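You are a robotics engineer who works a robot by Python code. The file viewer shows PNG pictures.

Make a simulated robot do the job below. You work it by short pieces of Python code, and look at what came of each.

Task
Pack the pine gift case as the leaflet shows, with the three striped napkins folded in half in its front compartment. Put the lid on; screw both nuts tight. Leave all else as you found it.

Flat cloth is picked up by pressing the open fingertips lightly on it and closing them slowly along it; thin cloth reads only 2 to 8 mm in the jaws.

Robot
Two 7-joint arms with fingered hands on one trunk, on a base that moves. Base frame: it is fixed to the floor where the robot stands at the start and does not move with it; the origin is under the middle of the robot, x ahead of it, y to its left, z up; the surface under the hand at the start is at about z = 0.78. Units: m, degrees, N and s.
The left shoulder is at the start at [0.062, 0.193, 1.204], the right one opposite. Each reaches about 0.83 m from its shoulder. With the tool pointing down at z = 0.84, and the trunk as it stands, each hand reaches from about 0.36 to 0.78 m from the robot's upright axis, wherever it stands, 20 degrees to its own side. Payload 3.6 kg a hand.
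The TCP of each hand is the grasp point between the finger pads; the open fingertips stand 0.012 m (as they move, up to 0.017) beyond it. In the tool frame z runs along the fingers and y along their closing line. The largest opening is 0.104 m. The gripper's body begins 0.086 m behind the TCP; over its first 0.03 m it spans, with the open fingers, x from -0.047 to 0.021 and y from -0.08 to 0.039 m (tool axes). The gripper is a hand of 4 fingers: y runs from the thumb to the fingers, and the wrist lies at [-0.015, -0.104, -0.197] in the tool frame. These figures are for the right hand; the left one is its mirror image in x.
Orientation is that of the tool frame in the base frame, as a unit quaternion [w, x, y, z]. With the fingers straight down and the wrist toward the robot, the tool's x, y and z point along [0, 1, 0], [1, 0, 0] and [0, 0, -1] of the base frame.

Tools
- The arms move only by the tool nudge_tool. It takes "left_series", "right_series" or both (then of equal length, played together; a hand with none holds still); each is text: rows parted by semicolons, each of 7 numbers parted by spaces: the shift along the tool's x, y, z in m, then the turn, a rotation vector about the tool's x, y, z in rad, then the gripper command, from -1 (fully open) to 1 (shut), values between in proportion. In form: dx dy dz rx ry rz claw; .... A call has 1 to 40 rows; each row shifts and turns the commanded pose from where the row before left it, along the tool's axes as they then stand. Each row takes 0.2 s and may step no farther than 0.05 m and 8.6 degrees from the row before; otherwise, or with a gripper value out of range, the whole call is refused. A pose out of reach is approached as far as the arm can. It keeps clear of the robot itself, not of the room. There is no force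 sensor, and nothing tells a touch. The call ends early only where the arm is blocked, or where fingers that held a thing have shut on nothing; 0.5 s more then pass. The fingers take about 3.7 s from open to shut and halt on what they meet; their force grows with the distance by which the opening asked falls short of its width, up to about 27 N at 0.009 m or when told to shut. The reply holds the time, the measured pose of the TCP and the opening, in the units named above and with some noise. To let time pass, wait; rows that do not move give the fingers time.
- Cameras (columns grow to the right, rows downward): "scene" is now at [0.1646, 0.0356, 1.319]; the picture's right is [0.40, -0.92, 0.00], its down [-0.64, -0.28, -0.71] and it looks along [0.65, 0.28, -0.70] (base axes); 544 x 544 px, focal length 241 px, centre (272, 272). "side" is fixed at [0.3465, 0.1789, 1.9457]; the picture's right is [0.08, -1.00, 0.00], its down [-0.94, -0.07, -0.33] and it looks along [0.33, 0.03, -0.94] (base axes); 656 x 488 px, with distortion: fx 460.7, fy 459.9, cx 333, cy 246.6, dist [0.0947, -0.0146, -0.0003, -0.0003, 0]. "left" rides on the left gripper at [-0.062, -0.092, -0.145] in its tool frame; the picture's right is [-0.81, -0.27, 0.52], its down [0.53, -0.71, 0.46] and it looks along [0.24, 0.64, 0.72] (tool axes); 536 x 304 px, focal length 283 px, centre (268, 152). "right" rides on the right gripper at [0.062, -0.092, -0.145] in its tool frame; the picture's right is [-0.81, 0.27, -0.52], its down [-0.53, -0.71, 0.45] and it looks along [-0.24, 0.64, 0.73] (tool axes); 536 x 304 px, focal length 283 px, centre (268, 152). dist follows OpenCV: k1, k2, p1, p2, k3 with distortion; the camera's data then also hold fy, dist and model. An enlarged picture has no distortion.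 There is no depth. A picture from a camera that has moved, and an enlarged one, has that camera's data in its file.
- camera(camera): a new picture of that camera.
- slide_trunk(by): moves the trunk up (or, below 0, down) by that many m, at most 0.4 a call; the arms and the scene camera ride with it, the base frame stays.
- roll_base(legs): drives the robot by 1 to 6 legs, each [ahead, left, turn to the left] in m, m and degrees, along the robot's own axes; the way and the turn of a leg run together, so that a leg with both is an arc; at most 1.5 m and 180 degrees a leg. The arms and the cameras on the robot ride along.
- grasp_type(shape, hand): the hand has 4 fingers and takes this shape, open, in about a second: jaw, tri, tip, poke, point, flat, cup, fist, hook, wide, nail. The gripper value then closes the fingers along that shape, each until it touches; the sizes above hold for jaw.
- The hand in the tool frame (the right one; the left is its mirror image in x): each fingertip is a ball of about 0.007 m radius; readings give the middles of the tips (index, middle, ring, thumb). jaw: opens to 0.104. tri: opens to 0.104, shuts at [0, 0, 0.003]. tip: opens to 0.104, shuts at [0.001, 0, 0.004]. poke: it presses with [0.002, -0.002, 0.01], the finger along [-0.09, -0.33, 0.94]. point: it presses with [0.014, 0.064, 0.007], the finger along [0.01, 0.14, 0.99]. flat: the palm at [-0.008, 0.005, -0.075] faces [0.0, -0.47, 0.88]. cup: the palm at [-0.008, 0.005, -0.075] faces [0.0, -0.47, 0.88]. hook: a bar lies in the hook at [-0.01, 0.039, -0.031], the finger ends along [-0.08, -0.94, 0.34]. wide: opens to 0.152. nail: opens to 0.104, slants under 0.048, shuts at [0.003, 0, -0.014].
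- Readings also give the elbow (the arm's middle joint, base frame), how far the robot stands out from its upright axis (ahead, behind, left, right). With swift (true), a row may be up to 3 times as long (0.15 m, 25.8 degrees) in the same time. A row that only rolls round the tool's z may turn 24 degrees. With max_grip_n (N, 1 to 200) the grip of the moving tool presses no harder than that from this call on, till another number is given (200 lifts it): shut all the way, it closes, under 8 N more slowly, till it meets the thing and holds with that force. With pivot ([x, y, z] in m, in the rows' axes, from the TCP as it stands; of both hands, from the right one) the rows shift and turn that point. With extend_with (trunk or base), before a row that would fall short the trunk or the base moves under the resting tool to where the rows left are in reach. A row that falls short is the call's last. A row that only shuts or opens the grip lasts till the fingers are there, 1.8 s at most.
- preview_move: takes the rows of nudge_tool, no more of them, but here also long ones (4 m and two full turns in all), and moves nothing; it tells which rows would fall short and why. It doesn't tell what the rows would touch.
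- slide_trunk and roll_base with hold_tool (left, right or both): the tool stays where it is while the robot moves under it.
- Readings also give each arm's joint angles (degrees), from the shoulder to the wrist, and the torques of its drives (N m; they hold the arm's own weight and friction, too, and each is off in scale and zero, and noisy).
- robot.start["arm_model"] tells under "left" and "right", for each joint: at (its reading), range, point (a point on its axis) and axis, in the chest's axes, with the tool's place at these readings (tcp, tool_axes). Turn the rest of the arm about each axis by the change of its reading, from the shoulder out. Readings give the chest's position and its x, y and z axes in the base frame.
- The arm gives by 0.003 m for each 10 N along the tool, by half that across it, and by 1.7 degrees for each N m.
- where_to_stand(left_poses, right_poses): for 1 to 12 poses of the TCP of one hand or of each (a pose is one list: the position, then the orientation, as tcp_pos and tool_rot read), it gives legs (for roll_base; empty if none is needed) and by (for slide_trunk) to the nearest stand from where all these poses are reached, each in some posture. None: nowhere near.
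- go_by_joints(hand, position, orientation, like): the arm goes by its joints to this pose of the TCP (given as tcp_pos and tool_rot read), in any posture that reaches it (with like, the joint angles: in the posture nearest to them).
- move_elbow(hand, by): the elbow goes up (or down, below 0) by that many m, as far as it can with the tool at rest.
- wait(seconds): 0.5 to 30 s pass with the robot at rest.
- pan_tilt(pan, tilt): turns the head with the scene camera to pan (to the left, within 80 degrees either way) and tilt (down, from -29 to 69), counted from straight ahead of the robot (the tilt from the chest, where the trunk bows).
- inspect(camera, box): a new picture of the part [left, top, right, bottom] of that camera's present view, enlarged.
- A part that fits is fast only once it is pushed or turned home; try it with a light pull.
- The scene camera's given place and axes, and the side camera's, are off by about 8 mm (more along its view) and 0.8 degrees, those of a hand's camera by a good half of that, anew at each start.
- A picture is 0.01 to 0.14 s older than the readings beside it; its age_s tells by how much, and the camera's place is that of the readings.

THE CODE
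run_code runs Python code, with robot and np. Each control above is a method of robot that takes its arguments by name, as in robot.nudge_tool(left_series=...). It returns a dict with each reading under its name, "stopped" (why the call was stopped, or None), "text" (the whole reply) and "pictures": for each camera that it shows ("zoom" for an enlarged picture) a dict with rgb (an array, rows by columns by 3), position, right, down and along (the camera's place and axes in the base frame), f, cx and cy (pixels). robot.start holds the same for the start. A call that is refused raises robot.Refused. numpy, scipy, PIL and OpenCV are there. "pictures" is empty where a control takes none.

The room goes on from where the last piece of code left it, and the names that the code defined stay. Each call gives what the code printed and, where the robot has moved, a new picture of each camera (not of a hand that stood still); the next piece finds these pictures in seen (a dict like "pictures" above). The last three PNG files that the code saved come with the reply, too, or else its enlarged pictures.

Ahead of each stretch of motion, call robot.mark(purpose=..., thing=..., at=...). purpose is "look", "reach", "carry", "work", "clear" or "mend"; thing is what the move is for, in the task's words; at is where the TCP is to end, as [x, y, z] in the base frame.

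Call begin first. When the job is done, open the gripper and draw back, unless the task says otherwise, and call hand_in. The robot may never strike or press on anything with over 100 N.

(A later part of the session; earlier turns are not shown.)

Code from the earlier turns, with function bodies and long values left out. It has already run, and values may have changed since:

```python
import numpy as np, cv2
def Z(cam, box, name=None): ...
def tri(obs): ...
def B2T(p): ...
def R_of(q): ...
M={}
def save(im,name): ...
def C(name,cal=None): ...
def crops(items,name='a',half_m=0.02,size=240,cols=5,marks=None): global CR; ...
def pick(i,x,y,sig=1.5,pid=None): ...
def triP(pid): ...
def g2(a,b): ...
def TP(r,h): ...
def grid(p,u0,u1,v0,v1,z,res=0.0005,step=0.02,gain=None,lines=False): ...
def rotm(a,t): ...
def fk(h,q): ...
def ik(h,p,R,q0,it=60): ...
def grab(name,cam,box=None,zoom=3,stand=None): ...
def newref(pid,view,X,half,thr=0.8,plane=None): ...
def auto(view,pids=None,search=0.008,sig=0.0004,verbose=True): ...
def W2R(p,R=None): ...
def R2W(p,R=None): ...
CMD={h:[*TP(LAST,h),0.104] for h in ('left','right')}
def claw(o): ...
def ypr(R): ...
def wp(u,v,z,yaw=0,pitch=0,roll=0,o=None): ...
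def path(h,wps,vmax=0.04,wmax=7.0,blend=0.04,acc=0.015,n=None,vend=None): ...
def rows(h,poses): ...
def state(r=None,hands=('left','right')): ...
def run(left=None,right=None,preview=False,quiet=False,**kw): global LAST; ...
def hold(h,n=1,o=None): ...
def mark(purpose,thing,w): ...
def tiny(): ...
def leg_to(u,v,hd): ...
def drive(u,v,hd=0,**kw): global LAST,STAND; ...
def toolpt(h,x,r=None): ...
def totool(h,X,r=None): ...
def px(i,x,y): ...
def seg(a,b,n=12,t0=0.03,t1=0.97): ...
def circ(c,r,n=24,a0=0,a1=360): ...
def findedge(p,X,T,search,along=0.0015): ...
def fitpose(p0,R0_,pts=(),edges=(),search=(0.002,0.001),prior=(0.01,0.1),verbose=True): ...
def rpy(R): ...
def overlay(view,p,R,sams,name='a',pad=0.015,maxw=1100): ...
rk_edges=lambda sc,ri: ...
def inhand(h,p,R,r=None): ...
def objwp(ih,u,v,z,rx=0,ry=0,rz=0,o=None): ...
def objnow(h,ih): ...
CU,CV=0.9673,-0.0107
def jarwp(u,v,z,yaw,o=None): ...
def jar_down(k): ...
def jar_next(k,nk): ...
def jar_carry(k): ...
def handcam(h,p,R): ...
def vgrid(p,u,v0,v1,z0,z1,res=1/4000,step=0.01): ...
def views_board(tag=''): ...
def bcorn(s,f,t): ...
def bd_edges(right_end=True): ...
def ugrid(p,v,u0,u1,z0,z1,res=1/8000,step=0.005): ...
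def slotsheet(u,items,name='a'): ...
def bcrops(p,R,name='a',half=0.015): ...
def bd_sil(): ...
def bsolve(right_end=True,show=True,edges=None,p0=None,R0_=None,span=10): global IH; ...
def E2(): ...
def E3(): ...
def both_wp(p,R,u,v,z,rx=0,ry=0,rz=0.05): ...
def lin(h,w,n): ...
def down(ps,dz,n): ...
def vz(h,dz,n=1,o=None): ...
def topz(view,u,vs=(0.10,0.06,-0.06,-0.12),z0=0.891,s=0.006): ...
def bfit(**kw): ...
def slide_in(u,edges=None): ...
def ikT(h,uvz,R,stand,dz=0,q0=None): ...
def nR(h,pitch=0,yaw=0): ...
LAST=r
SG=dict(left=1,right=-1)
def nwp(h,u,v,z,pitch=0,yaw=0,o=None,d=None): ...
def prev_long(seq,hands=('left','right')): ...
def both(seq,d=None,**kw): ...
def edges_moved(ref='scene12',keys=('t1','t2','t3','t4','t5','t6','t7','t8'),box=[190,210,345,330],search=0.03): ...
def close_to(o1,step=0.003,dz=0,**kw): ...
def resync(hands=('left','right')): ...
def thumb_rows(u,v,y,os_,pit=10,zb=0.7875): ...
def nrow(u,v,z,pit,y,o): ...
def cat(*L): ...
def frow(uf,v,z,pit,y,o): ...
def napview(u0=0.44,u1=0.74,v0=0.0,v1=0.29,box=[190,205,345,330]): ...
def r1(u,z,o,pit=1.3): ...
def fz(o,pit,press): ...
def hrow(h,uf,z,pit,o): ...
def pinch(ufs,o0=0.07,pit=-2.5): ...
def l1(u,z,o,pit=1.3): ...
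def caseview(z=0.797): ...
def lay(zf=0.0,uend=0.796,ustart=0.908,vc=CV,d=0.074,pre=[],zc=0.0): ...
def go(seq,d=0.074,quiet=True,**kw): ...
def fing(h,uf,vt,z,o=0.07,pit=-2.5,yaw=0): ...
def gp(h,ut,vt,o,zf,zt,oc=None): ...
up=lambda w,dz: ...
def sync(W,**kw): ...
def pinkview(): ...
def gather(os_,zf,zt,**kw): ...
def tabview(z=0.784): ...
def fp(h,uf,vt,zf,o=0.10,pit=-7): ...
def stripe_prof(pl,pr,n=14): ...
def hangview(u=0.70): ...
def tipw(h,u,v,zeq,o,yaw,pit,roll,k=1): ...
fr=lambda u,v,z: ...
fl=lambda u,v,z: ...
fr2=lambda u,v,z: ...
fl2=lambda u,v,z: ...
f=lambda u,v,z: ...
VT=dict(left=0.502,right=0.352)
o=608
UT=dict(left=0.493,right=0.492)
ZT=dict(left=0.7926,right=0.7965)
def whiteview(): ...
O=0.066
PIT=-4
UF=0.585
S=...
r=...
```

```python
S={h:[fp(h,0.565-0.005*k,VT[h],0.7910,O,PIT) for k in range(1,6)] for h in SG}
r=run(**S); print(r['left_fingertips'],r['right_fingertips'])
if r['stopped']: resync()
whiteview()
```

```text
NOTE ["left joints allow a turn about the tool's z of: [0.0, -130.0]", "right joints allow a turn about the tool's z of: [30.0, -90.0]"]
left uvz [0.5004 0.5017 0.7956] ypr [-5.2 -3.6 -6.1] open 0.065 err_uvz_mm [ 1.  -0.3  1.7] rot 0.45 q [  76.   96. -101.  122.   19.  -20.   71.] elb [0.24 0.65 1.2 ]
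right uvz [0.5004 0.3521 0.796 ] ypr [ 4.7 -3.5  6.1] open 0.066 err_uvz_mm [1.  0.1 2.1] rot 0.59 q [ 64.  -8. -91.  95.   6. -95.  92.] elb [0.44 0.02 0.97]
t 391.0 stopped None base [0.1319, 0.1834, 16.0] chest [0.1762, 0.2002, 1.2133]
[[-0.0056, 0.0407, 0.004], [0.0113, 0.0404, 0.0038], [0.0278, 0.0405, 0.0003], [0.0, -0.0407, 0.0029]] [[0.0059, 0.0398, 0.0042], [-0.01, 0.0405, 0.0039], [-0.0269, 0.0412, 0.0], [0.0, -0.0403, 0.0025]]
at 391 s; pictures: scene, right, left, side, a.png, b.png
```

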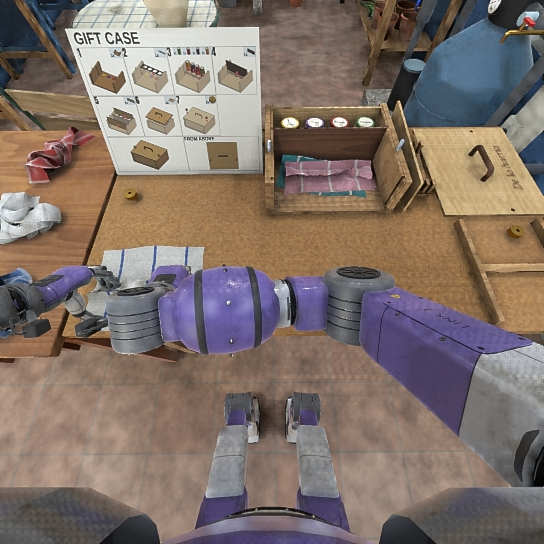

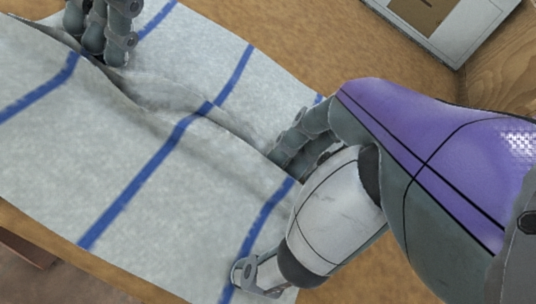

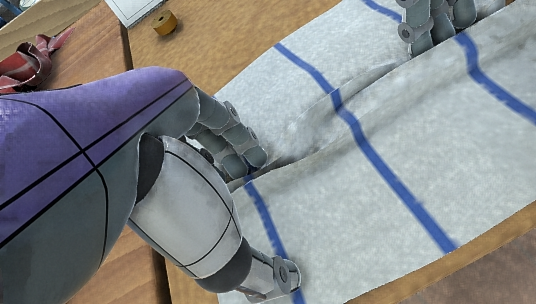

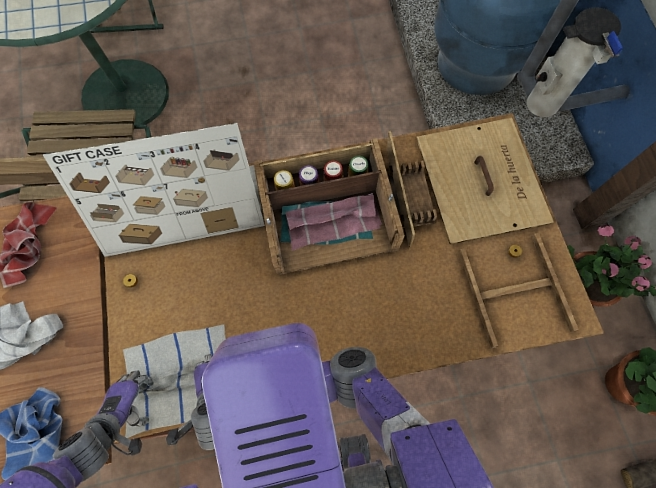

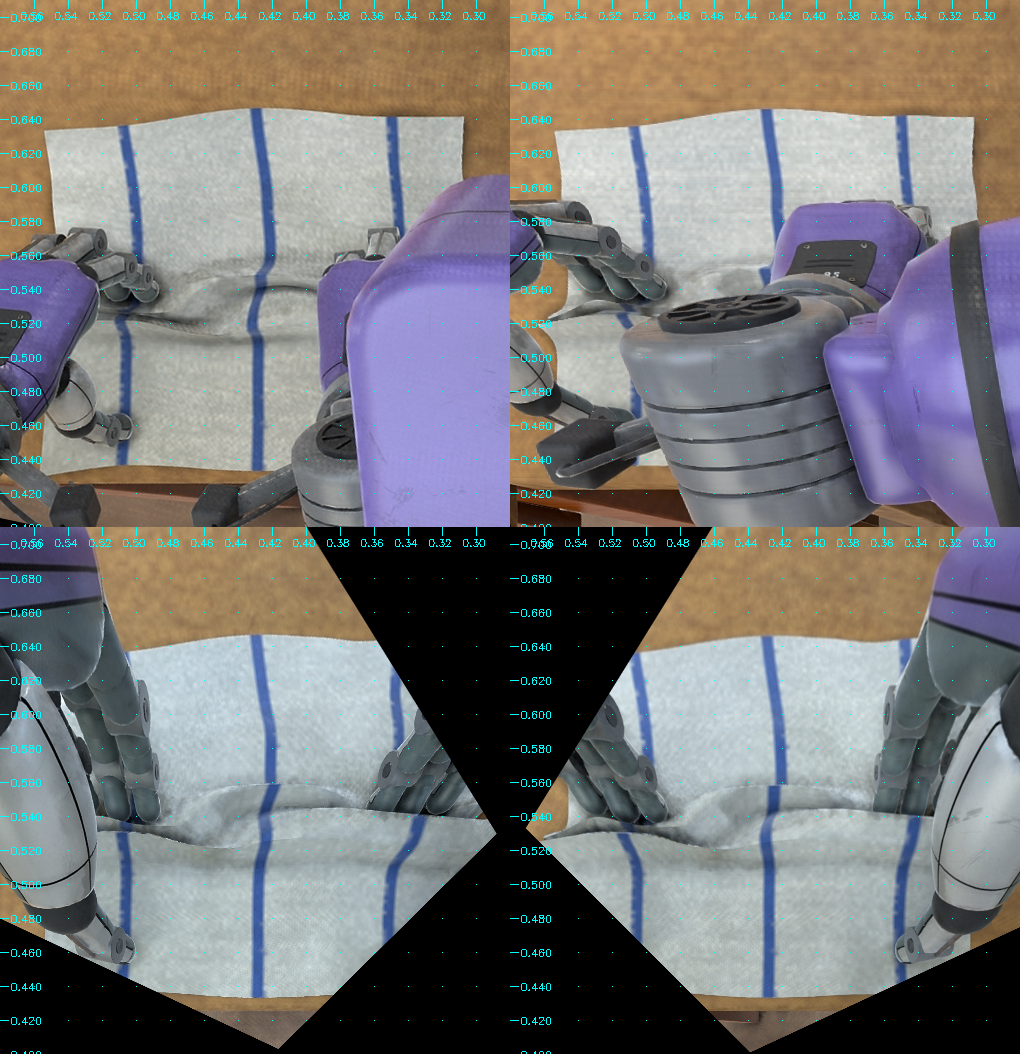

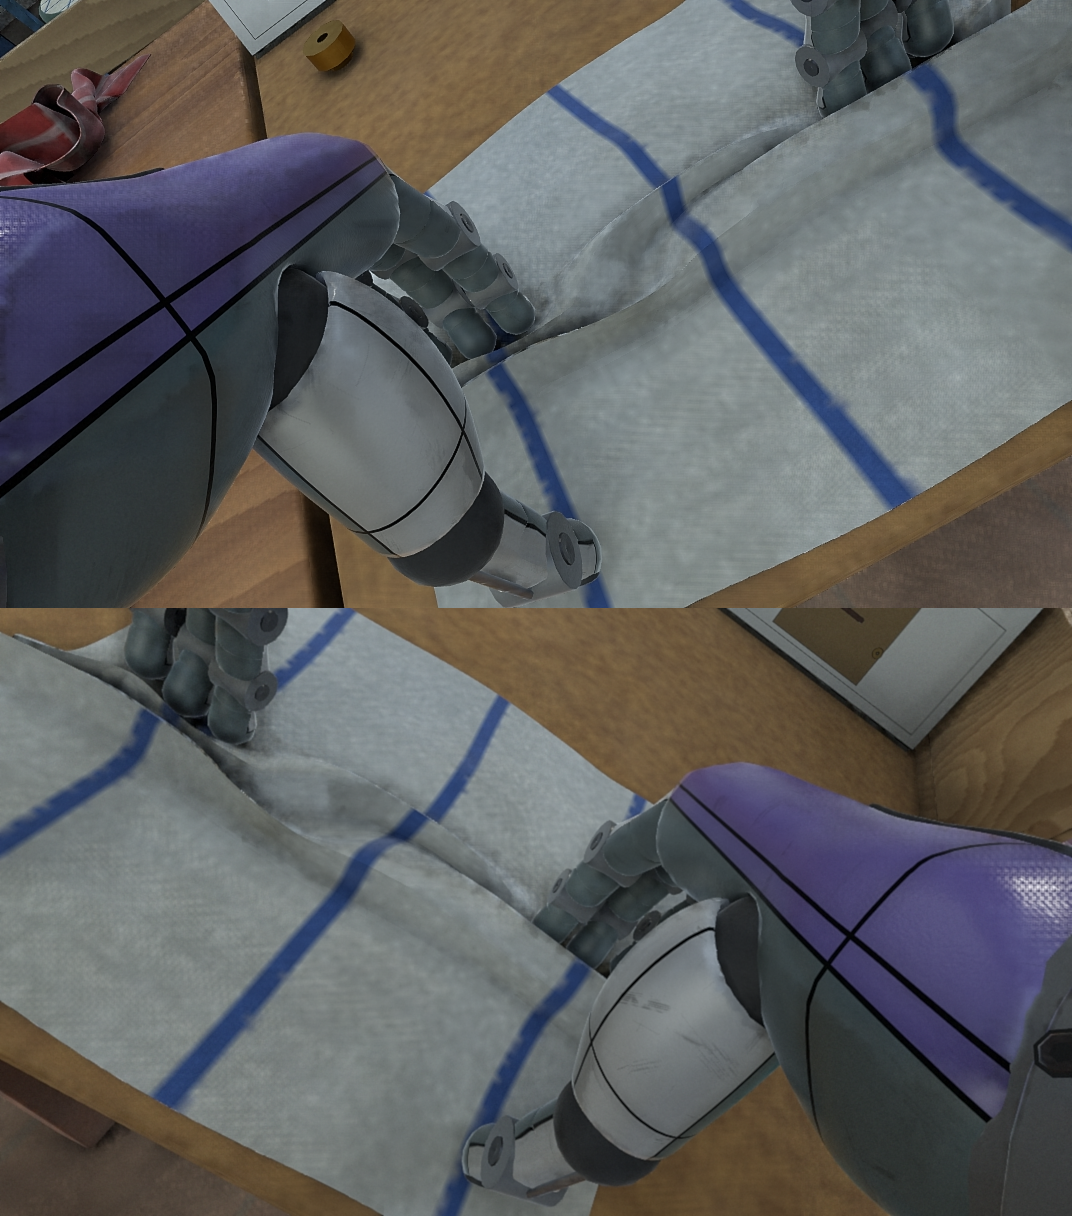

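```python
OF=dict(left=0.026,right=0.023); UF=0.541
S={}
for h in SG:
    S[h]=[fp(h,UF,VT[h],0.7940,float(o),-5) for o in np.linspace(O,OF[h],9)[1:]]
    ut=UF-OF[h]-0.0155; UT[h]=ut
    S[h]+=[gp(h,ut,VT[h],OF[h],0.7935,0.7965),gp(h,ut,VT[h],OF[h],0.7920,0.7935),gp(h,ut,VT[h],OF[h],0.7915,0.7926)]
print(UT)
r=run(**S,max_grip_n=10); print(r['left_fingertips'],r['right_fingertips'])
if r['stopped']: resync()
whiteview()
```

```text
{'left': 0.4995, 'right': 0.5025000000000001}
NOTE ["left joints allow a turn about the tool's z of: [300.0, -130.0]", "right joints allow a turn about the tool's z of: [40.0, -90.0]"]
left uvz [0.5195 0.5017 0.7929] ypr [-5.1  2.6 -6. ] open 0.0275 err_uvz_mm [-1.  -0.3  2.4] rot 0.09 q [  78.   95. -106.  120.   -6.  -18.   94.] elb [0.24 0.65 1.2 ]
right uvz [0.5226 0.3525 0.7925] ypr [4.9 3.1 6. ] open 0.0238 err_uvz_mm [0.6 0.5 2. ] rot 0.31 q [ 64.  -8. -93.  93.  -0. -93.  92.] elb [0.44 0.02 0.97]
t 393.7 stopped None base [0.1319, 0.1834, 16.0] chest [0.1759, 0.2, 1.2133]
[[-0.0052, 0.0201, 0.0036], [0.0118, 0.0199, 0.0044], [0.0284, 0.0208, 0.0001], [0.0006, -0.0193, 0.0019]] [[0.006, 0.0189, 0.004], [-0.0109, 0.0173, 0.004], [-0.0282, 0.0191, -0.0004], [-0.0001, -0.0165, 0.0019]]
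at 394 s; pictures: scene, right, left, side, a.png, b.png
```

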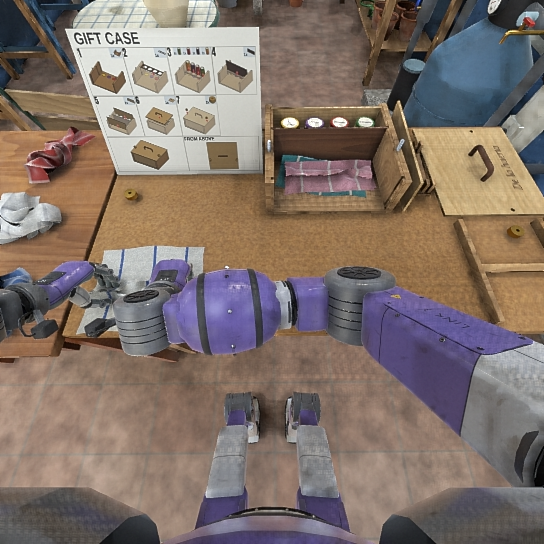

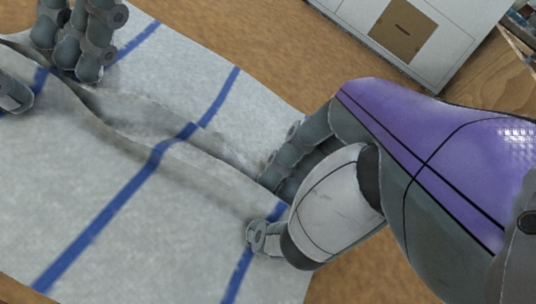

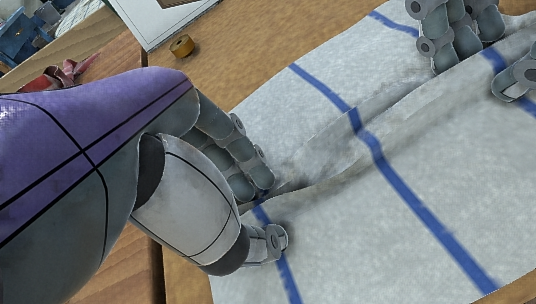

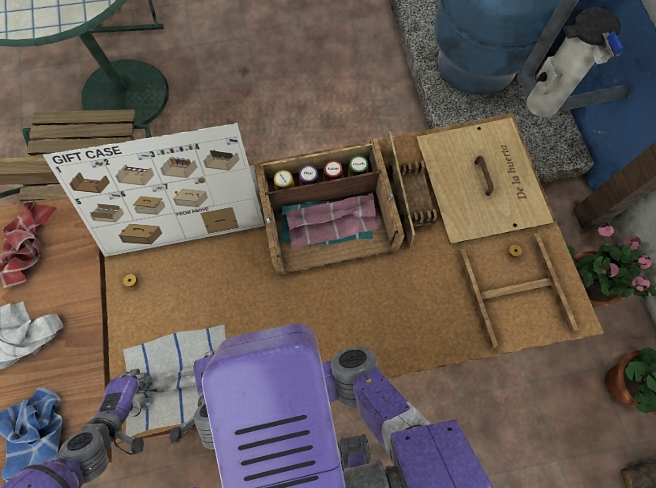

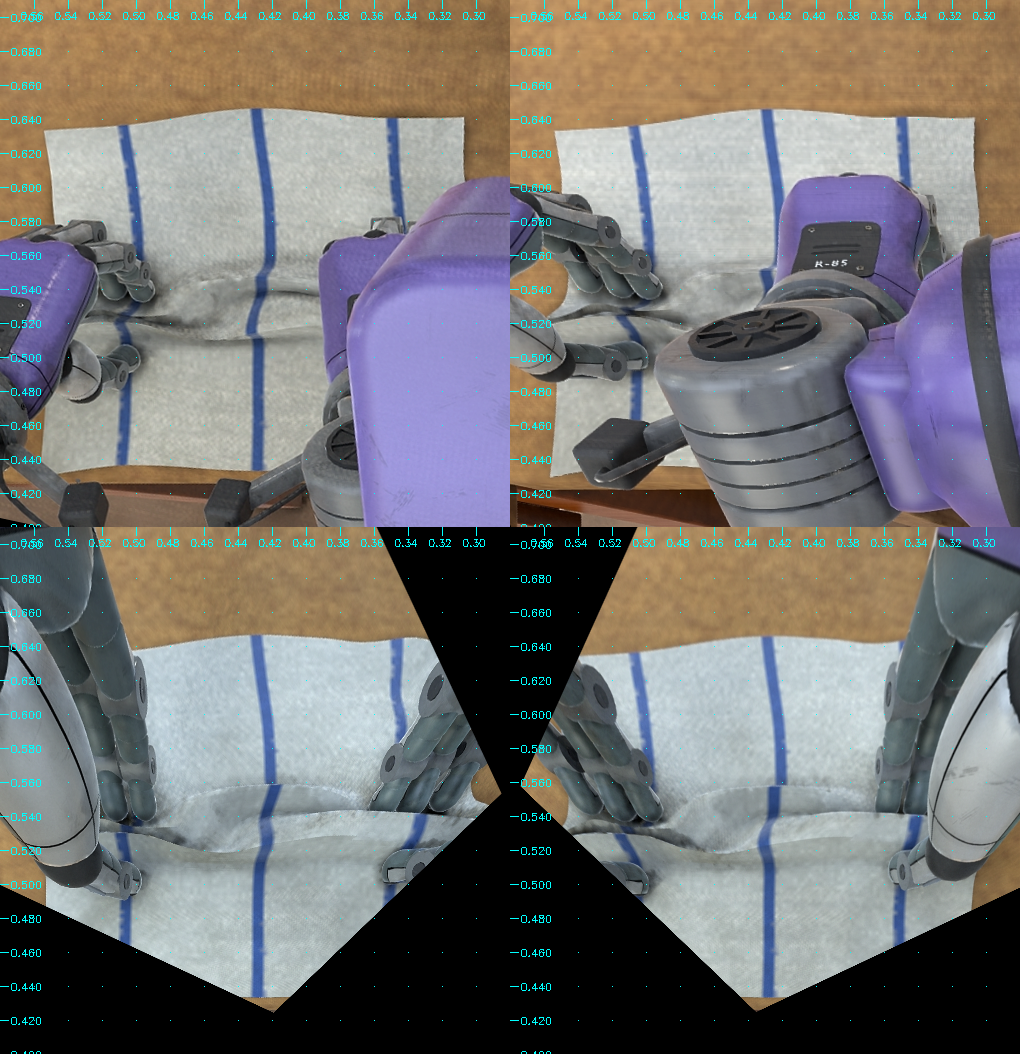

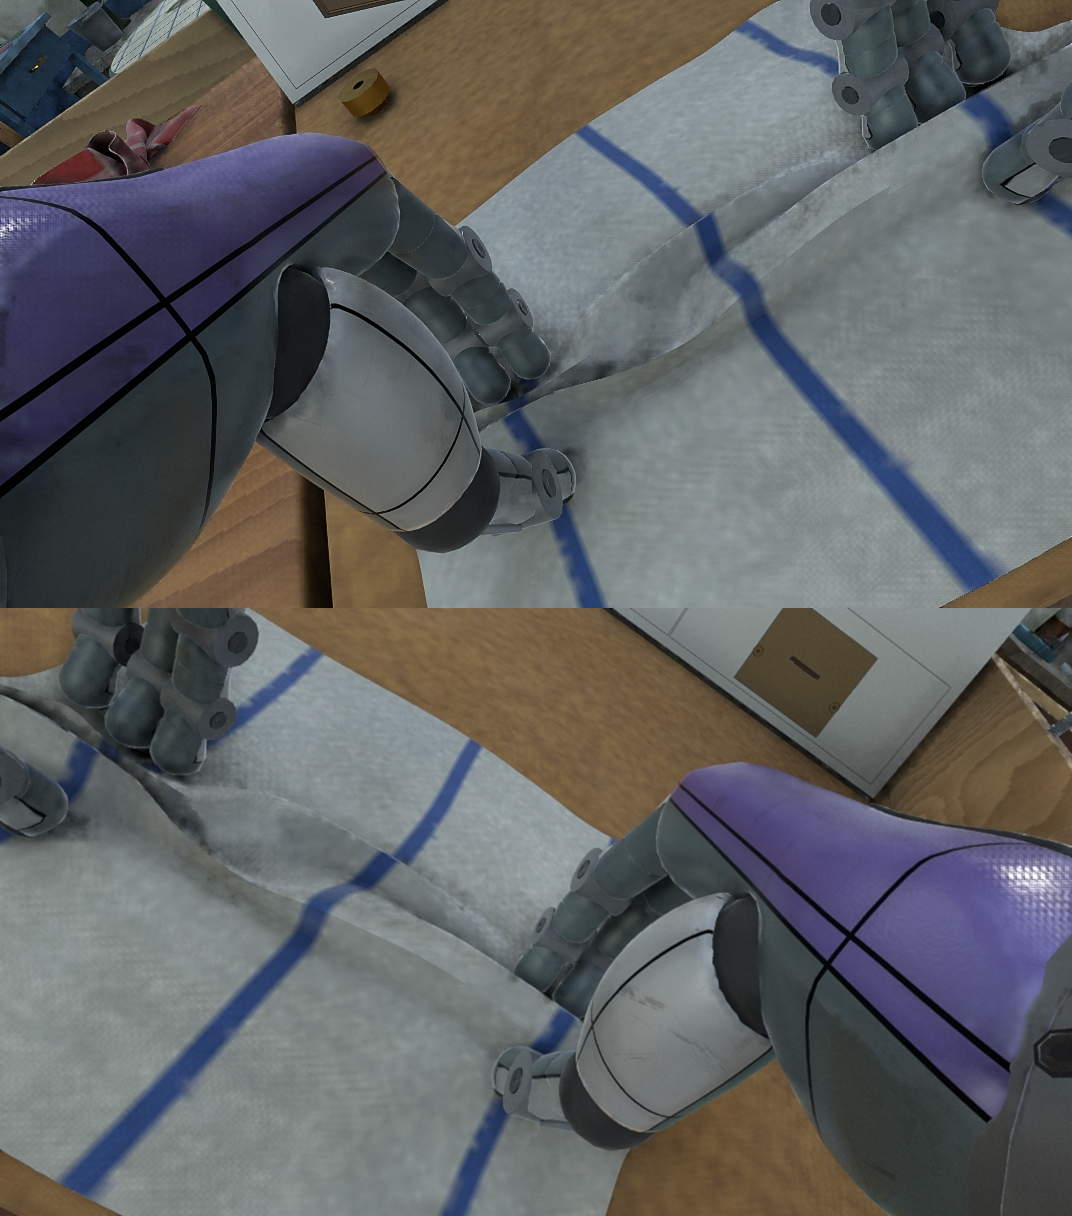

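```python
UT=dict(left=0.501,right=0.505)
os_=[0.021,0.016,0.011,0.006,0.003,0.002,0.002]
S={h:[(*nwp(h,UT[h]+min(o,OF[h])/2+0.008,VT[h],0.7908,2,0,None,0)[:2],(o if o>0.013 else 0.0)) for o in os_] for h in SG}
r=run(**S,max_grip_n=12); print(r['left_fingertips'],r['right_fingertips'])
if r['stopped']: resync()
else:
    mark('carry','white napkin',nwp('right',0.88,CV,0.83))
    r=run(**{h:vz(h,0.03,5) for h in SG}); print(r['left_fingertips'],r['right_fingertips'])
    if r['stopped']: resync()
whiteview()
```

```text
NOTE ["left joints allow a turn about the tool's z of: [300.0, -130.0]", "right joints allow a turn about the tool's z of: [30.0, -90.0]"]
left uvz [0.5104 0.5021 0.7923] ypr [-4.9  2.3 -6.1] open 0.0097 err_uvz_mm [0.4 0.1 1.5] rot 0.34 q [  78.   96. -107.  121.   -8.  -18.   96.] elb [0.24 0.65 1.2 ]
right uvz [0.5143 0.3522 0.7925] ypr [4.9 2.2 6.2] open 0.008 err_uvz_mm [0.3 0.2 1.7] rot 0.29 q [ 64.  -8. -93.  94.   0. -94.  92.] elb [0.43 0.02 0.97]
t 395.6 stopped None base [0.1319, 0.1834, 16.0] chest [0.1762, 0.2001, 1.2133]
[[-0.0062, 0.0104, 0.0033], [0.0113, 0.0112, 0.0032], [0.0276, 0.0085, 0.0], [-0.001, -0.0046, 0.0004]] [[0.0065, 0.01, 0.0031], [-0.0111, 0.0091, 0.0035], [-0.0282, 0.0077, -0.0006], [0.0014, -0.0026, 0.0002]]
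NOTE ["left joints allow a turn about the tool's z of: [10.0, -130.0]", "right joints allow a turn about the tool's z of: [30.0, -90.0]"]
left uvz [0.5094 0.5018 0.8214] ypr [-4.9  2.2 -6.1] open 0.0063 err_uvz_mm [-0.6 -0.2  0.6] rot 0.19 q [ 74. 100. -99. 126.   4. -18.  84.] elb [0.22 0.65 1.22]
right uvz [0.5134 0.3519 0.8215] ypr [4.9 2.2 6.2] open 0.0032 err_uvz_mm [-0.6 -0.1  0.7] rot 0.29 q [ 65.  -8. -90.  98.   1. -98.  90.] elb [0.44 0.02 0.97]
t 397.2 stopped None base [0.1319, 0.1834, 16.0] chest [0.1761, 0.2004, 1.2133]
[[-0.0052, 0.0105, 0.0044], [0.0102, 0.0082, 0.0038], [0.0281, 0.0049, -0.0003], [-0.001, -0.0046, 0.0]] [[0.0057, 0.0086, 0.0046], [-0.011, 0.0069, 0.0026], [-0.0276, 0.0033, -0.0006], [0.001, -0.0042, 0.0018]]
at 397 s; pictures: scene, right, left, side, a.png, b.png
```

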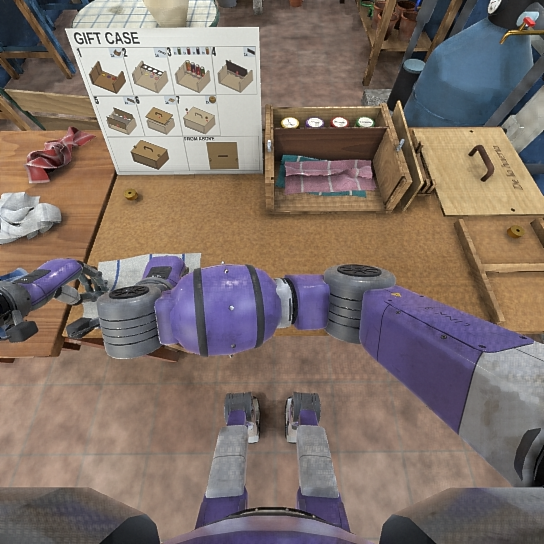

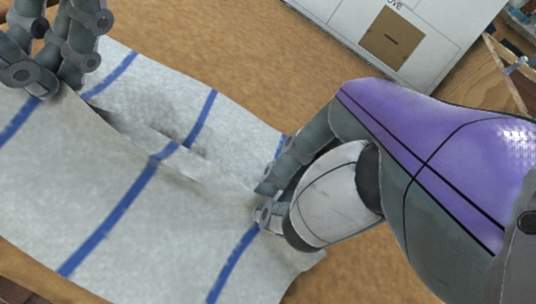

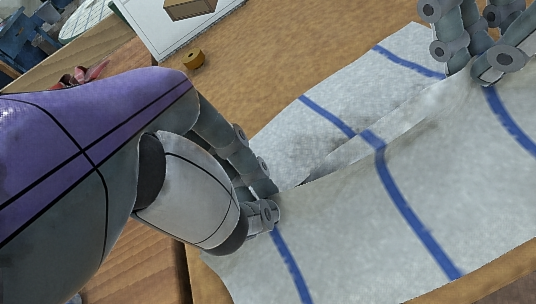

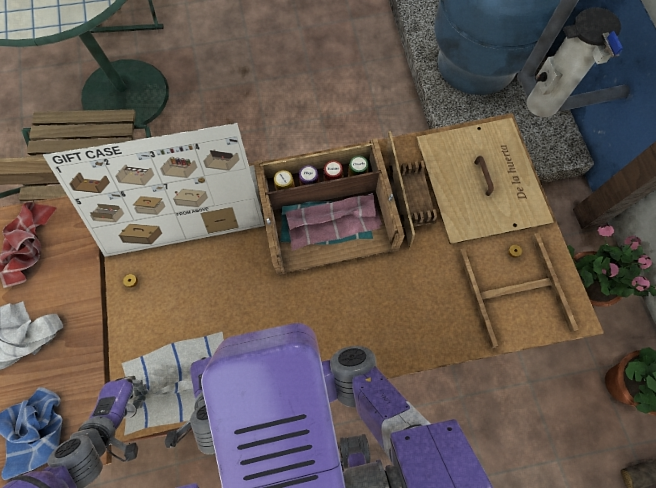

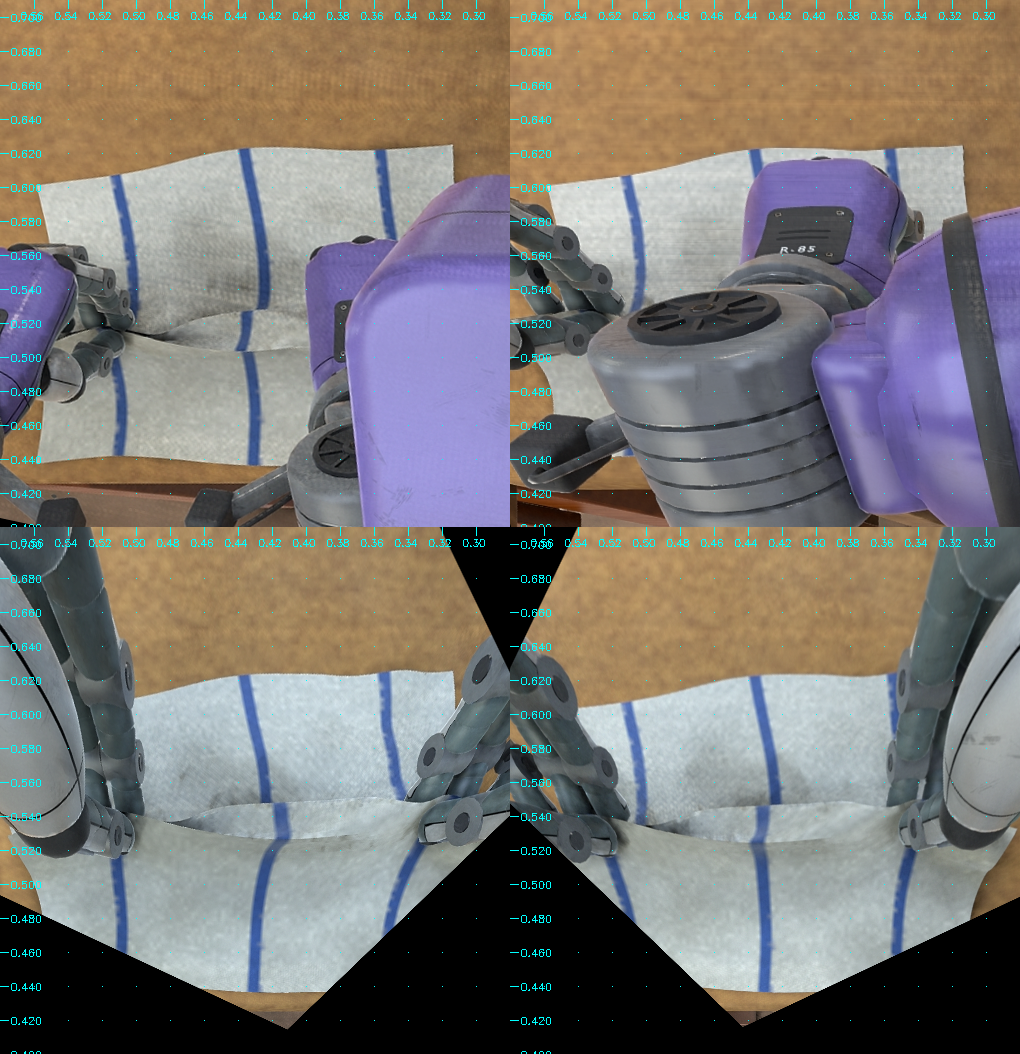

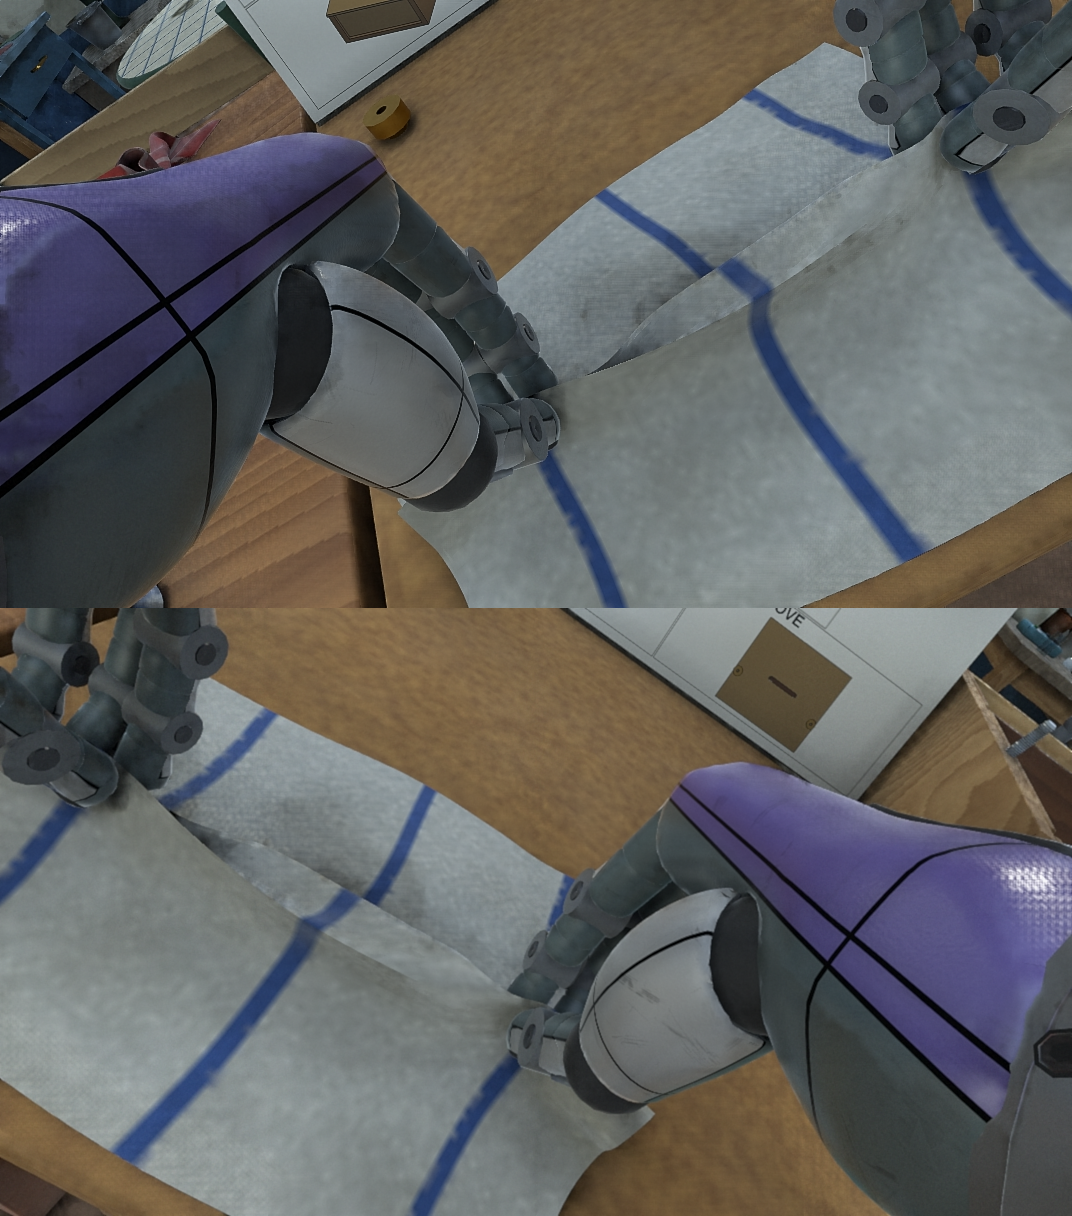

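```python
vc=-0.010
seq=[(0.535,0.427,0.875,8,0,0.0),(0.575,0.39,0.918,12,0,0.0),(0.63,0.12,0.922,15,0,0.0),(0.675,vc,0.92,18,0,0.0)]
ok=go(seq,d=0.075,acc=0.005,vmax=0.028,blend=0.04,quiet=False)
hangview(0.685)
```

```text
NOTE ["left joints allow a turn about the tool's z of: [90.0, -40.0]", "right joints allow a turn about the tool's z of: [110.0, -20.0]"]
left uvz [0.6749 0.0651 0.9199] ypr [-5.  17.8 -5.9] open 0.0063 err_uvz_mm [-0.1  0.1 -0.1] rot 0.26 q [ 84.  18. -85. 114.   7. -88.  87.] elb [0.51 0.4  1.05]
right uvz [ 0.6741 -0.0851  0.9206] ypr [ 5.1 18.2  5.9] open 0.003 err_uvz_mm [-0.9 -0.1  0.6] rot 0.23 q [ 74.  74. -73. 128.  16. -45.  76.] elb [ 0.33 -0.34  1.14]
t 402.7 stopped None base [0.1319, 0.1834, 16.0] chest [0.176, 0.2004, 1.2136]
at 403 s; pictures: scene, right, left, side, b.png, a.png
```

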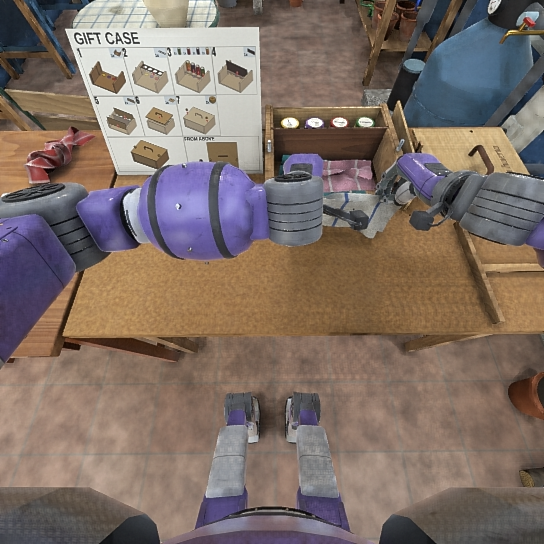

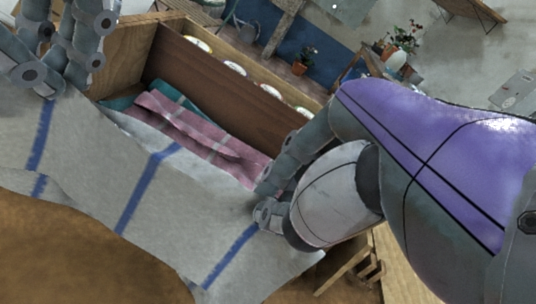

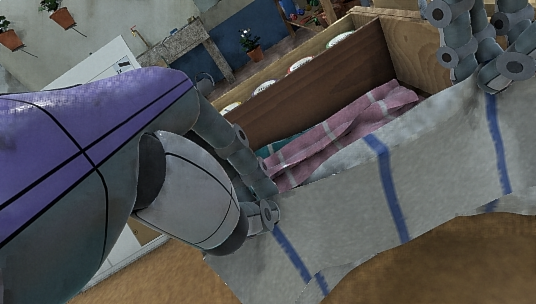

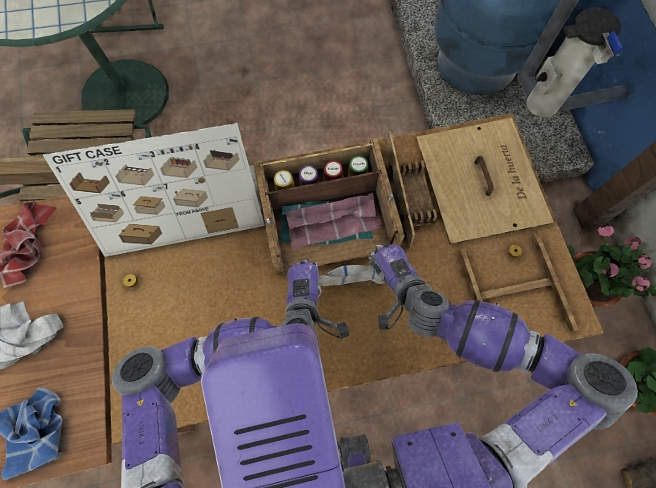

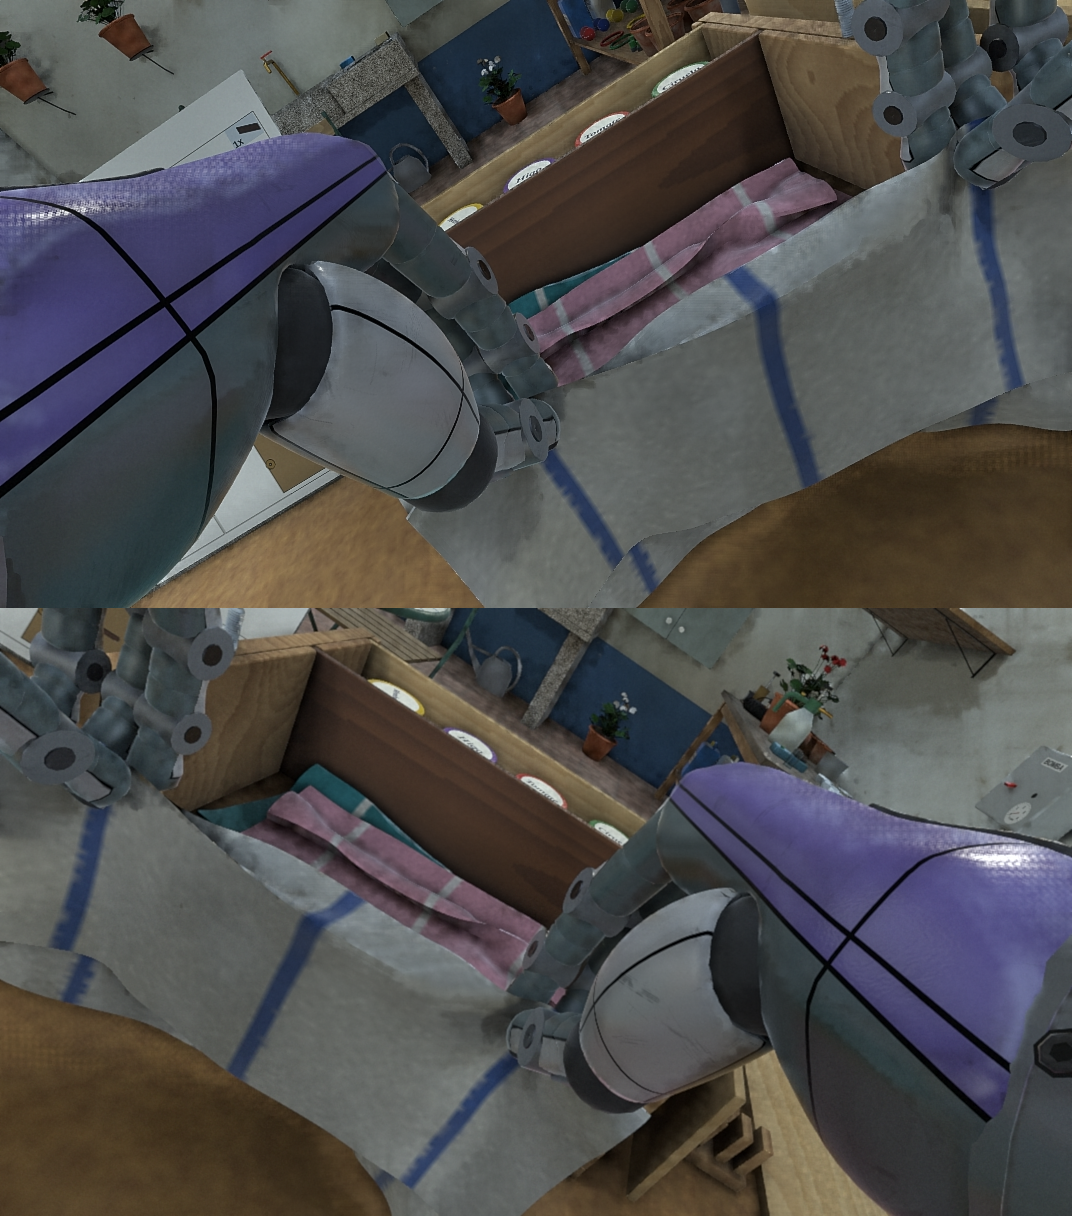

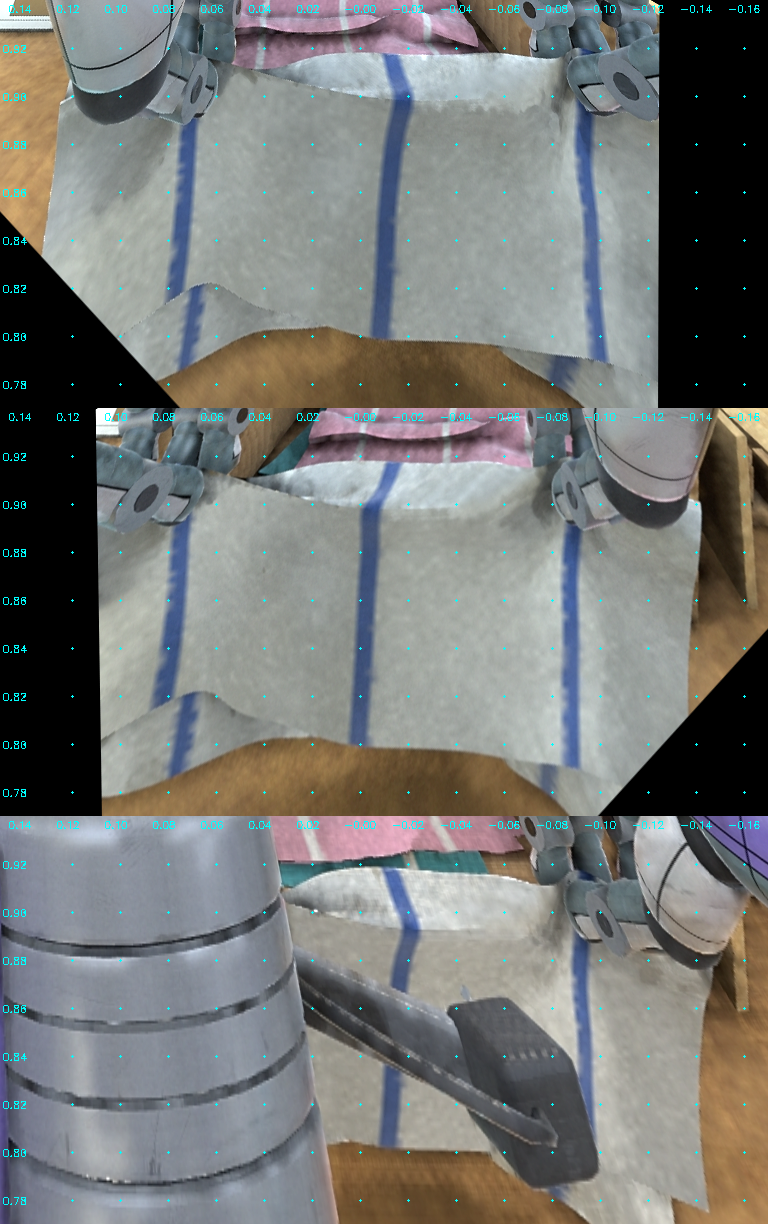

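```python
L_,R_=C('ln'),C('rn')
for n,a,b in [('near c',(810,484),(237,468)),('near r',(1014,387),(410,577)),('near l',(617,562),(62,340)),('far l',(652,588),(72,392)),('far r',(980,425),(386,576))]:
    X,e=tri([(L_,*a),(R_,*b)]); print(n,B2T(X),np.round(e,4))
```

```text
near c [ 0.6728 -0.0045  0.8194] [0. 0.]
near r [ 0.6703 -0.0856  0.8158] [0.0001 0.0001]
near l [0.6769 0.0749 0.8294] [0.0002 0.0002]
far l [0.6811 0.0722 0.7959] [0.0004 0.0004]
far r [ 0.6834 -0.0805  0.7836] [0.0013 0.0013]
at 403 s; pictures: none, as the robot has not moved
```

```python
vc=-0.012
ok=go([(0.735,vc,0.916,18,0,0.0),(0.795,vc,0.903,19,0,0.0),(0.852,vc,0.857,23,0,0.0),(0.886,vc,0.828,27,0,0.0)],d=0.074,acc=0.006,vmax=0.017,blend=0.02,quiet=False)
caseview(0.802); save(np.vstack([M['ln']['rgb'],M['rn']['rgb']]),'b')
```

```text
NOTE ["left joints allow a turn about the tool's z of: [60.0, -40.0]", "right joints allow a turn about the tool's z of: [120.0, -60.0]"]
left uvz [0.8852 0.0619 0.8273] ypr [-5.3 26.7 -6. ] open 0.0063 err_uvz_mm [-0.8 -0.1 -0.7] rot 0.4 q [ 84.   1. -84.  49.  -6. -38.  89.] elb [0.51 0.31 1.05]
right uvz [ 0.8848 -0.0863  0.8287] ypr [ 5.1 27.   5.9] open 0.003 err_uvz_mm [-1.2 -0.3  0.7] rot 0.13 q [ 76.  39. -69.  66.  11. -16.  65.] elb [ 0.45 -0.23  1.05]
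t 406.7 stopped None base [0.1319, 0.1834, 16.0] chest [0.1761, 0.2002, 1.2134]
at 407 s; pictures: scene, right, left, side, a.png, b.png
```

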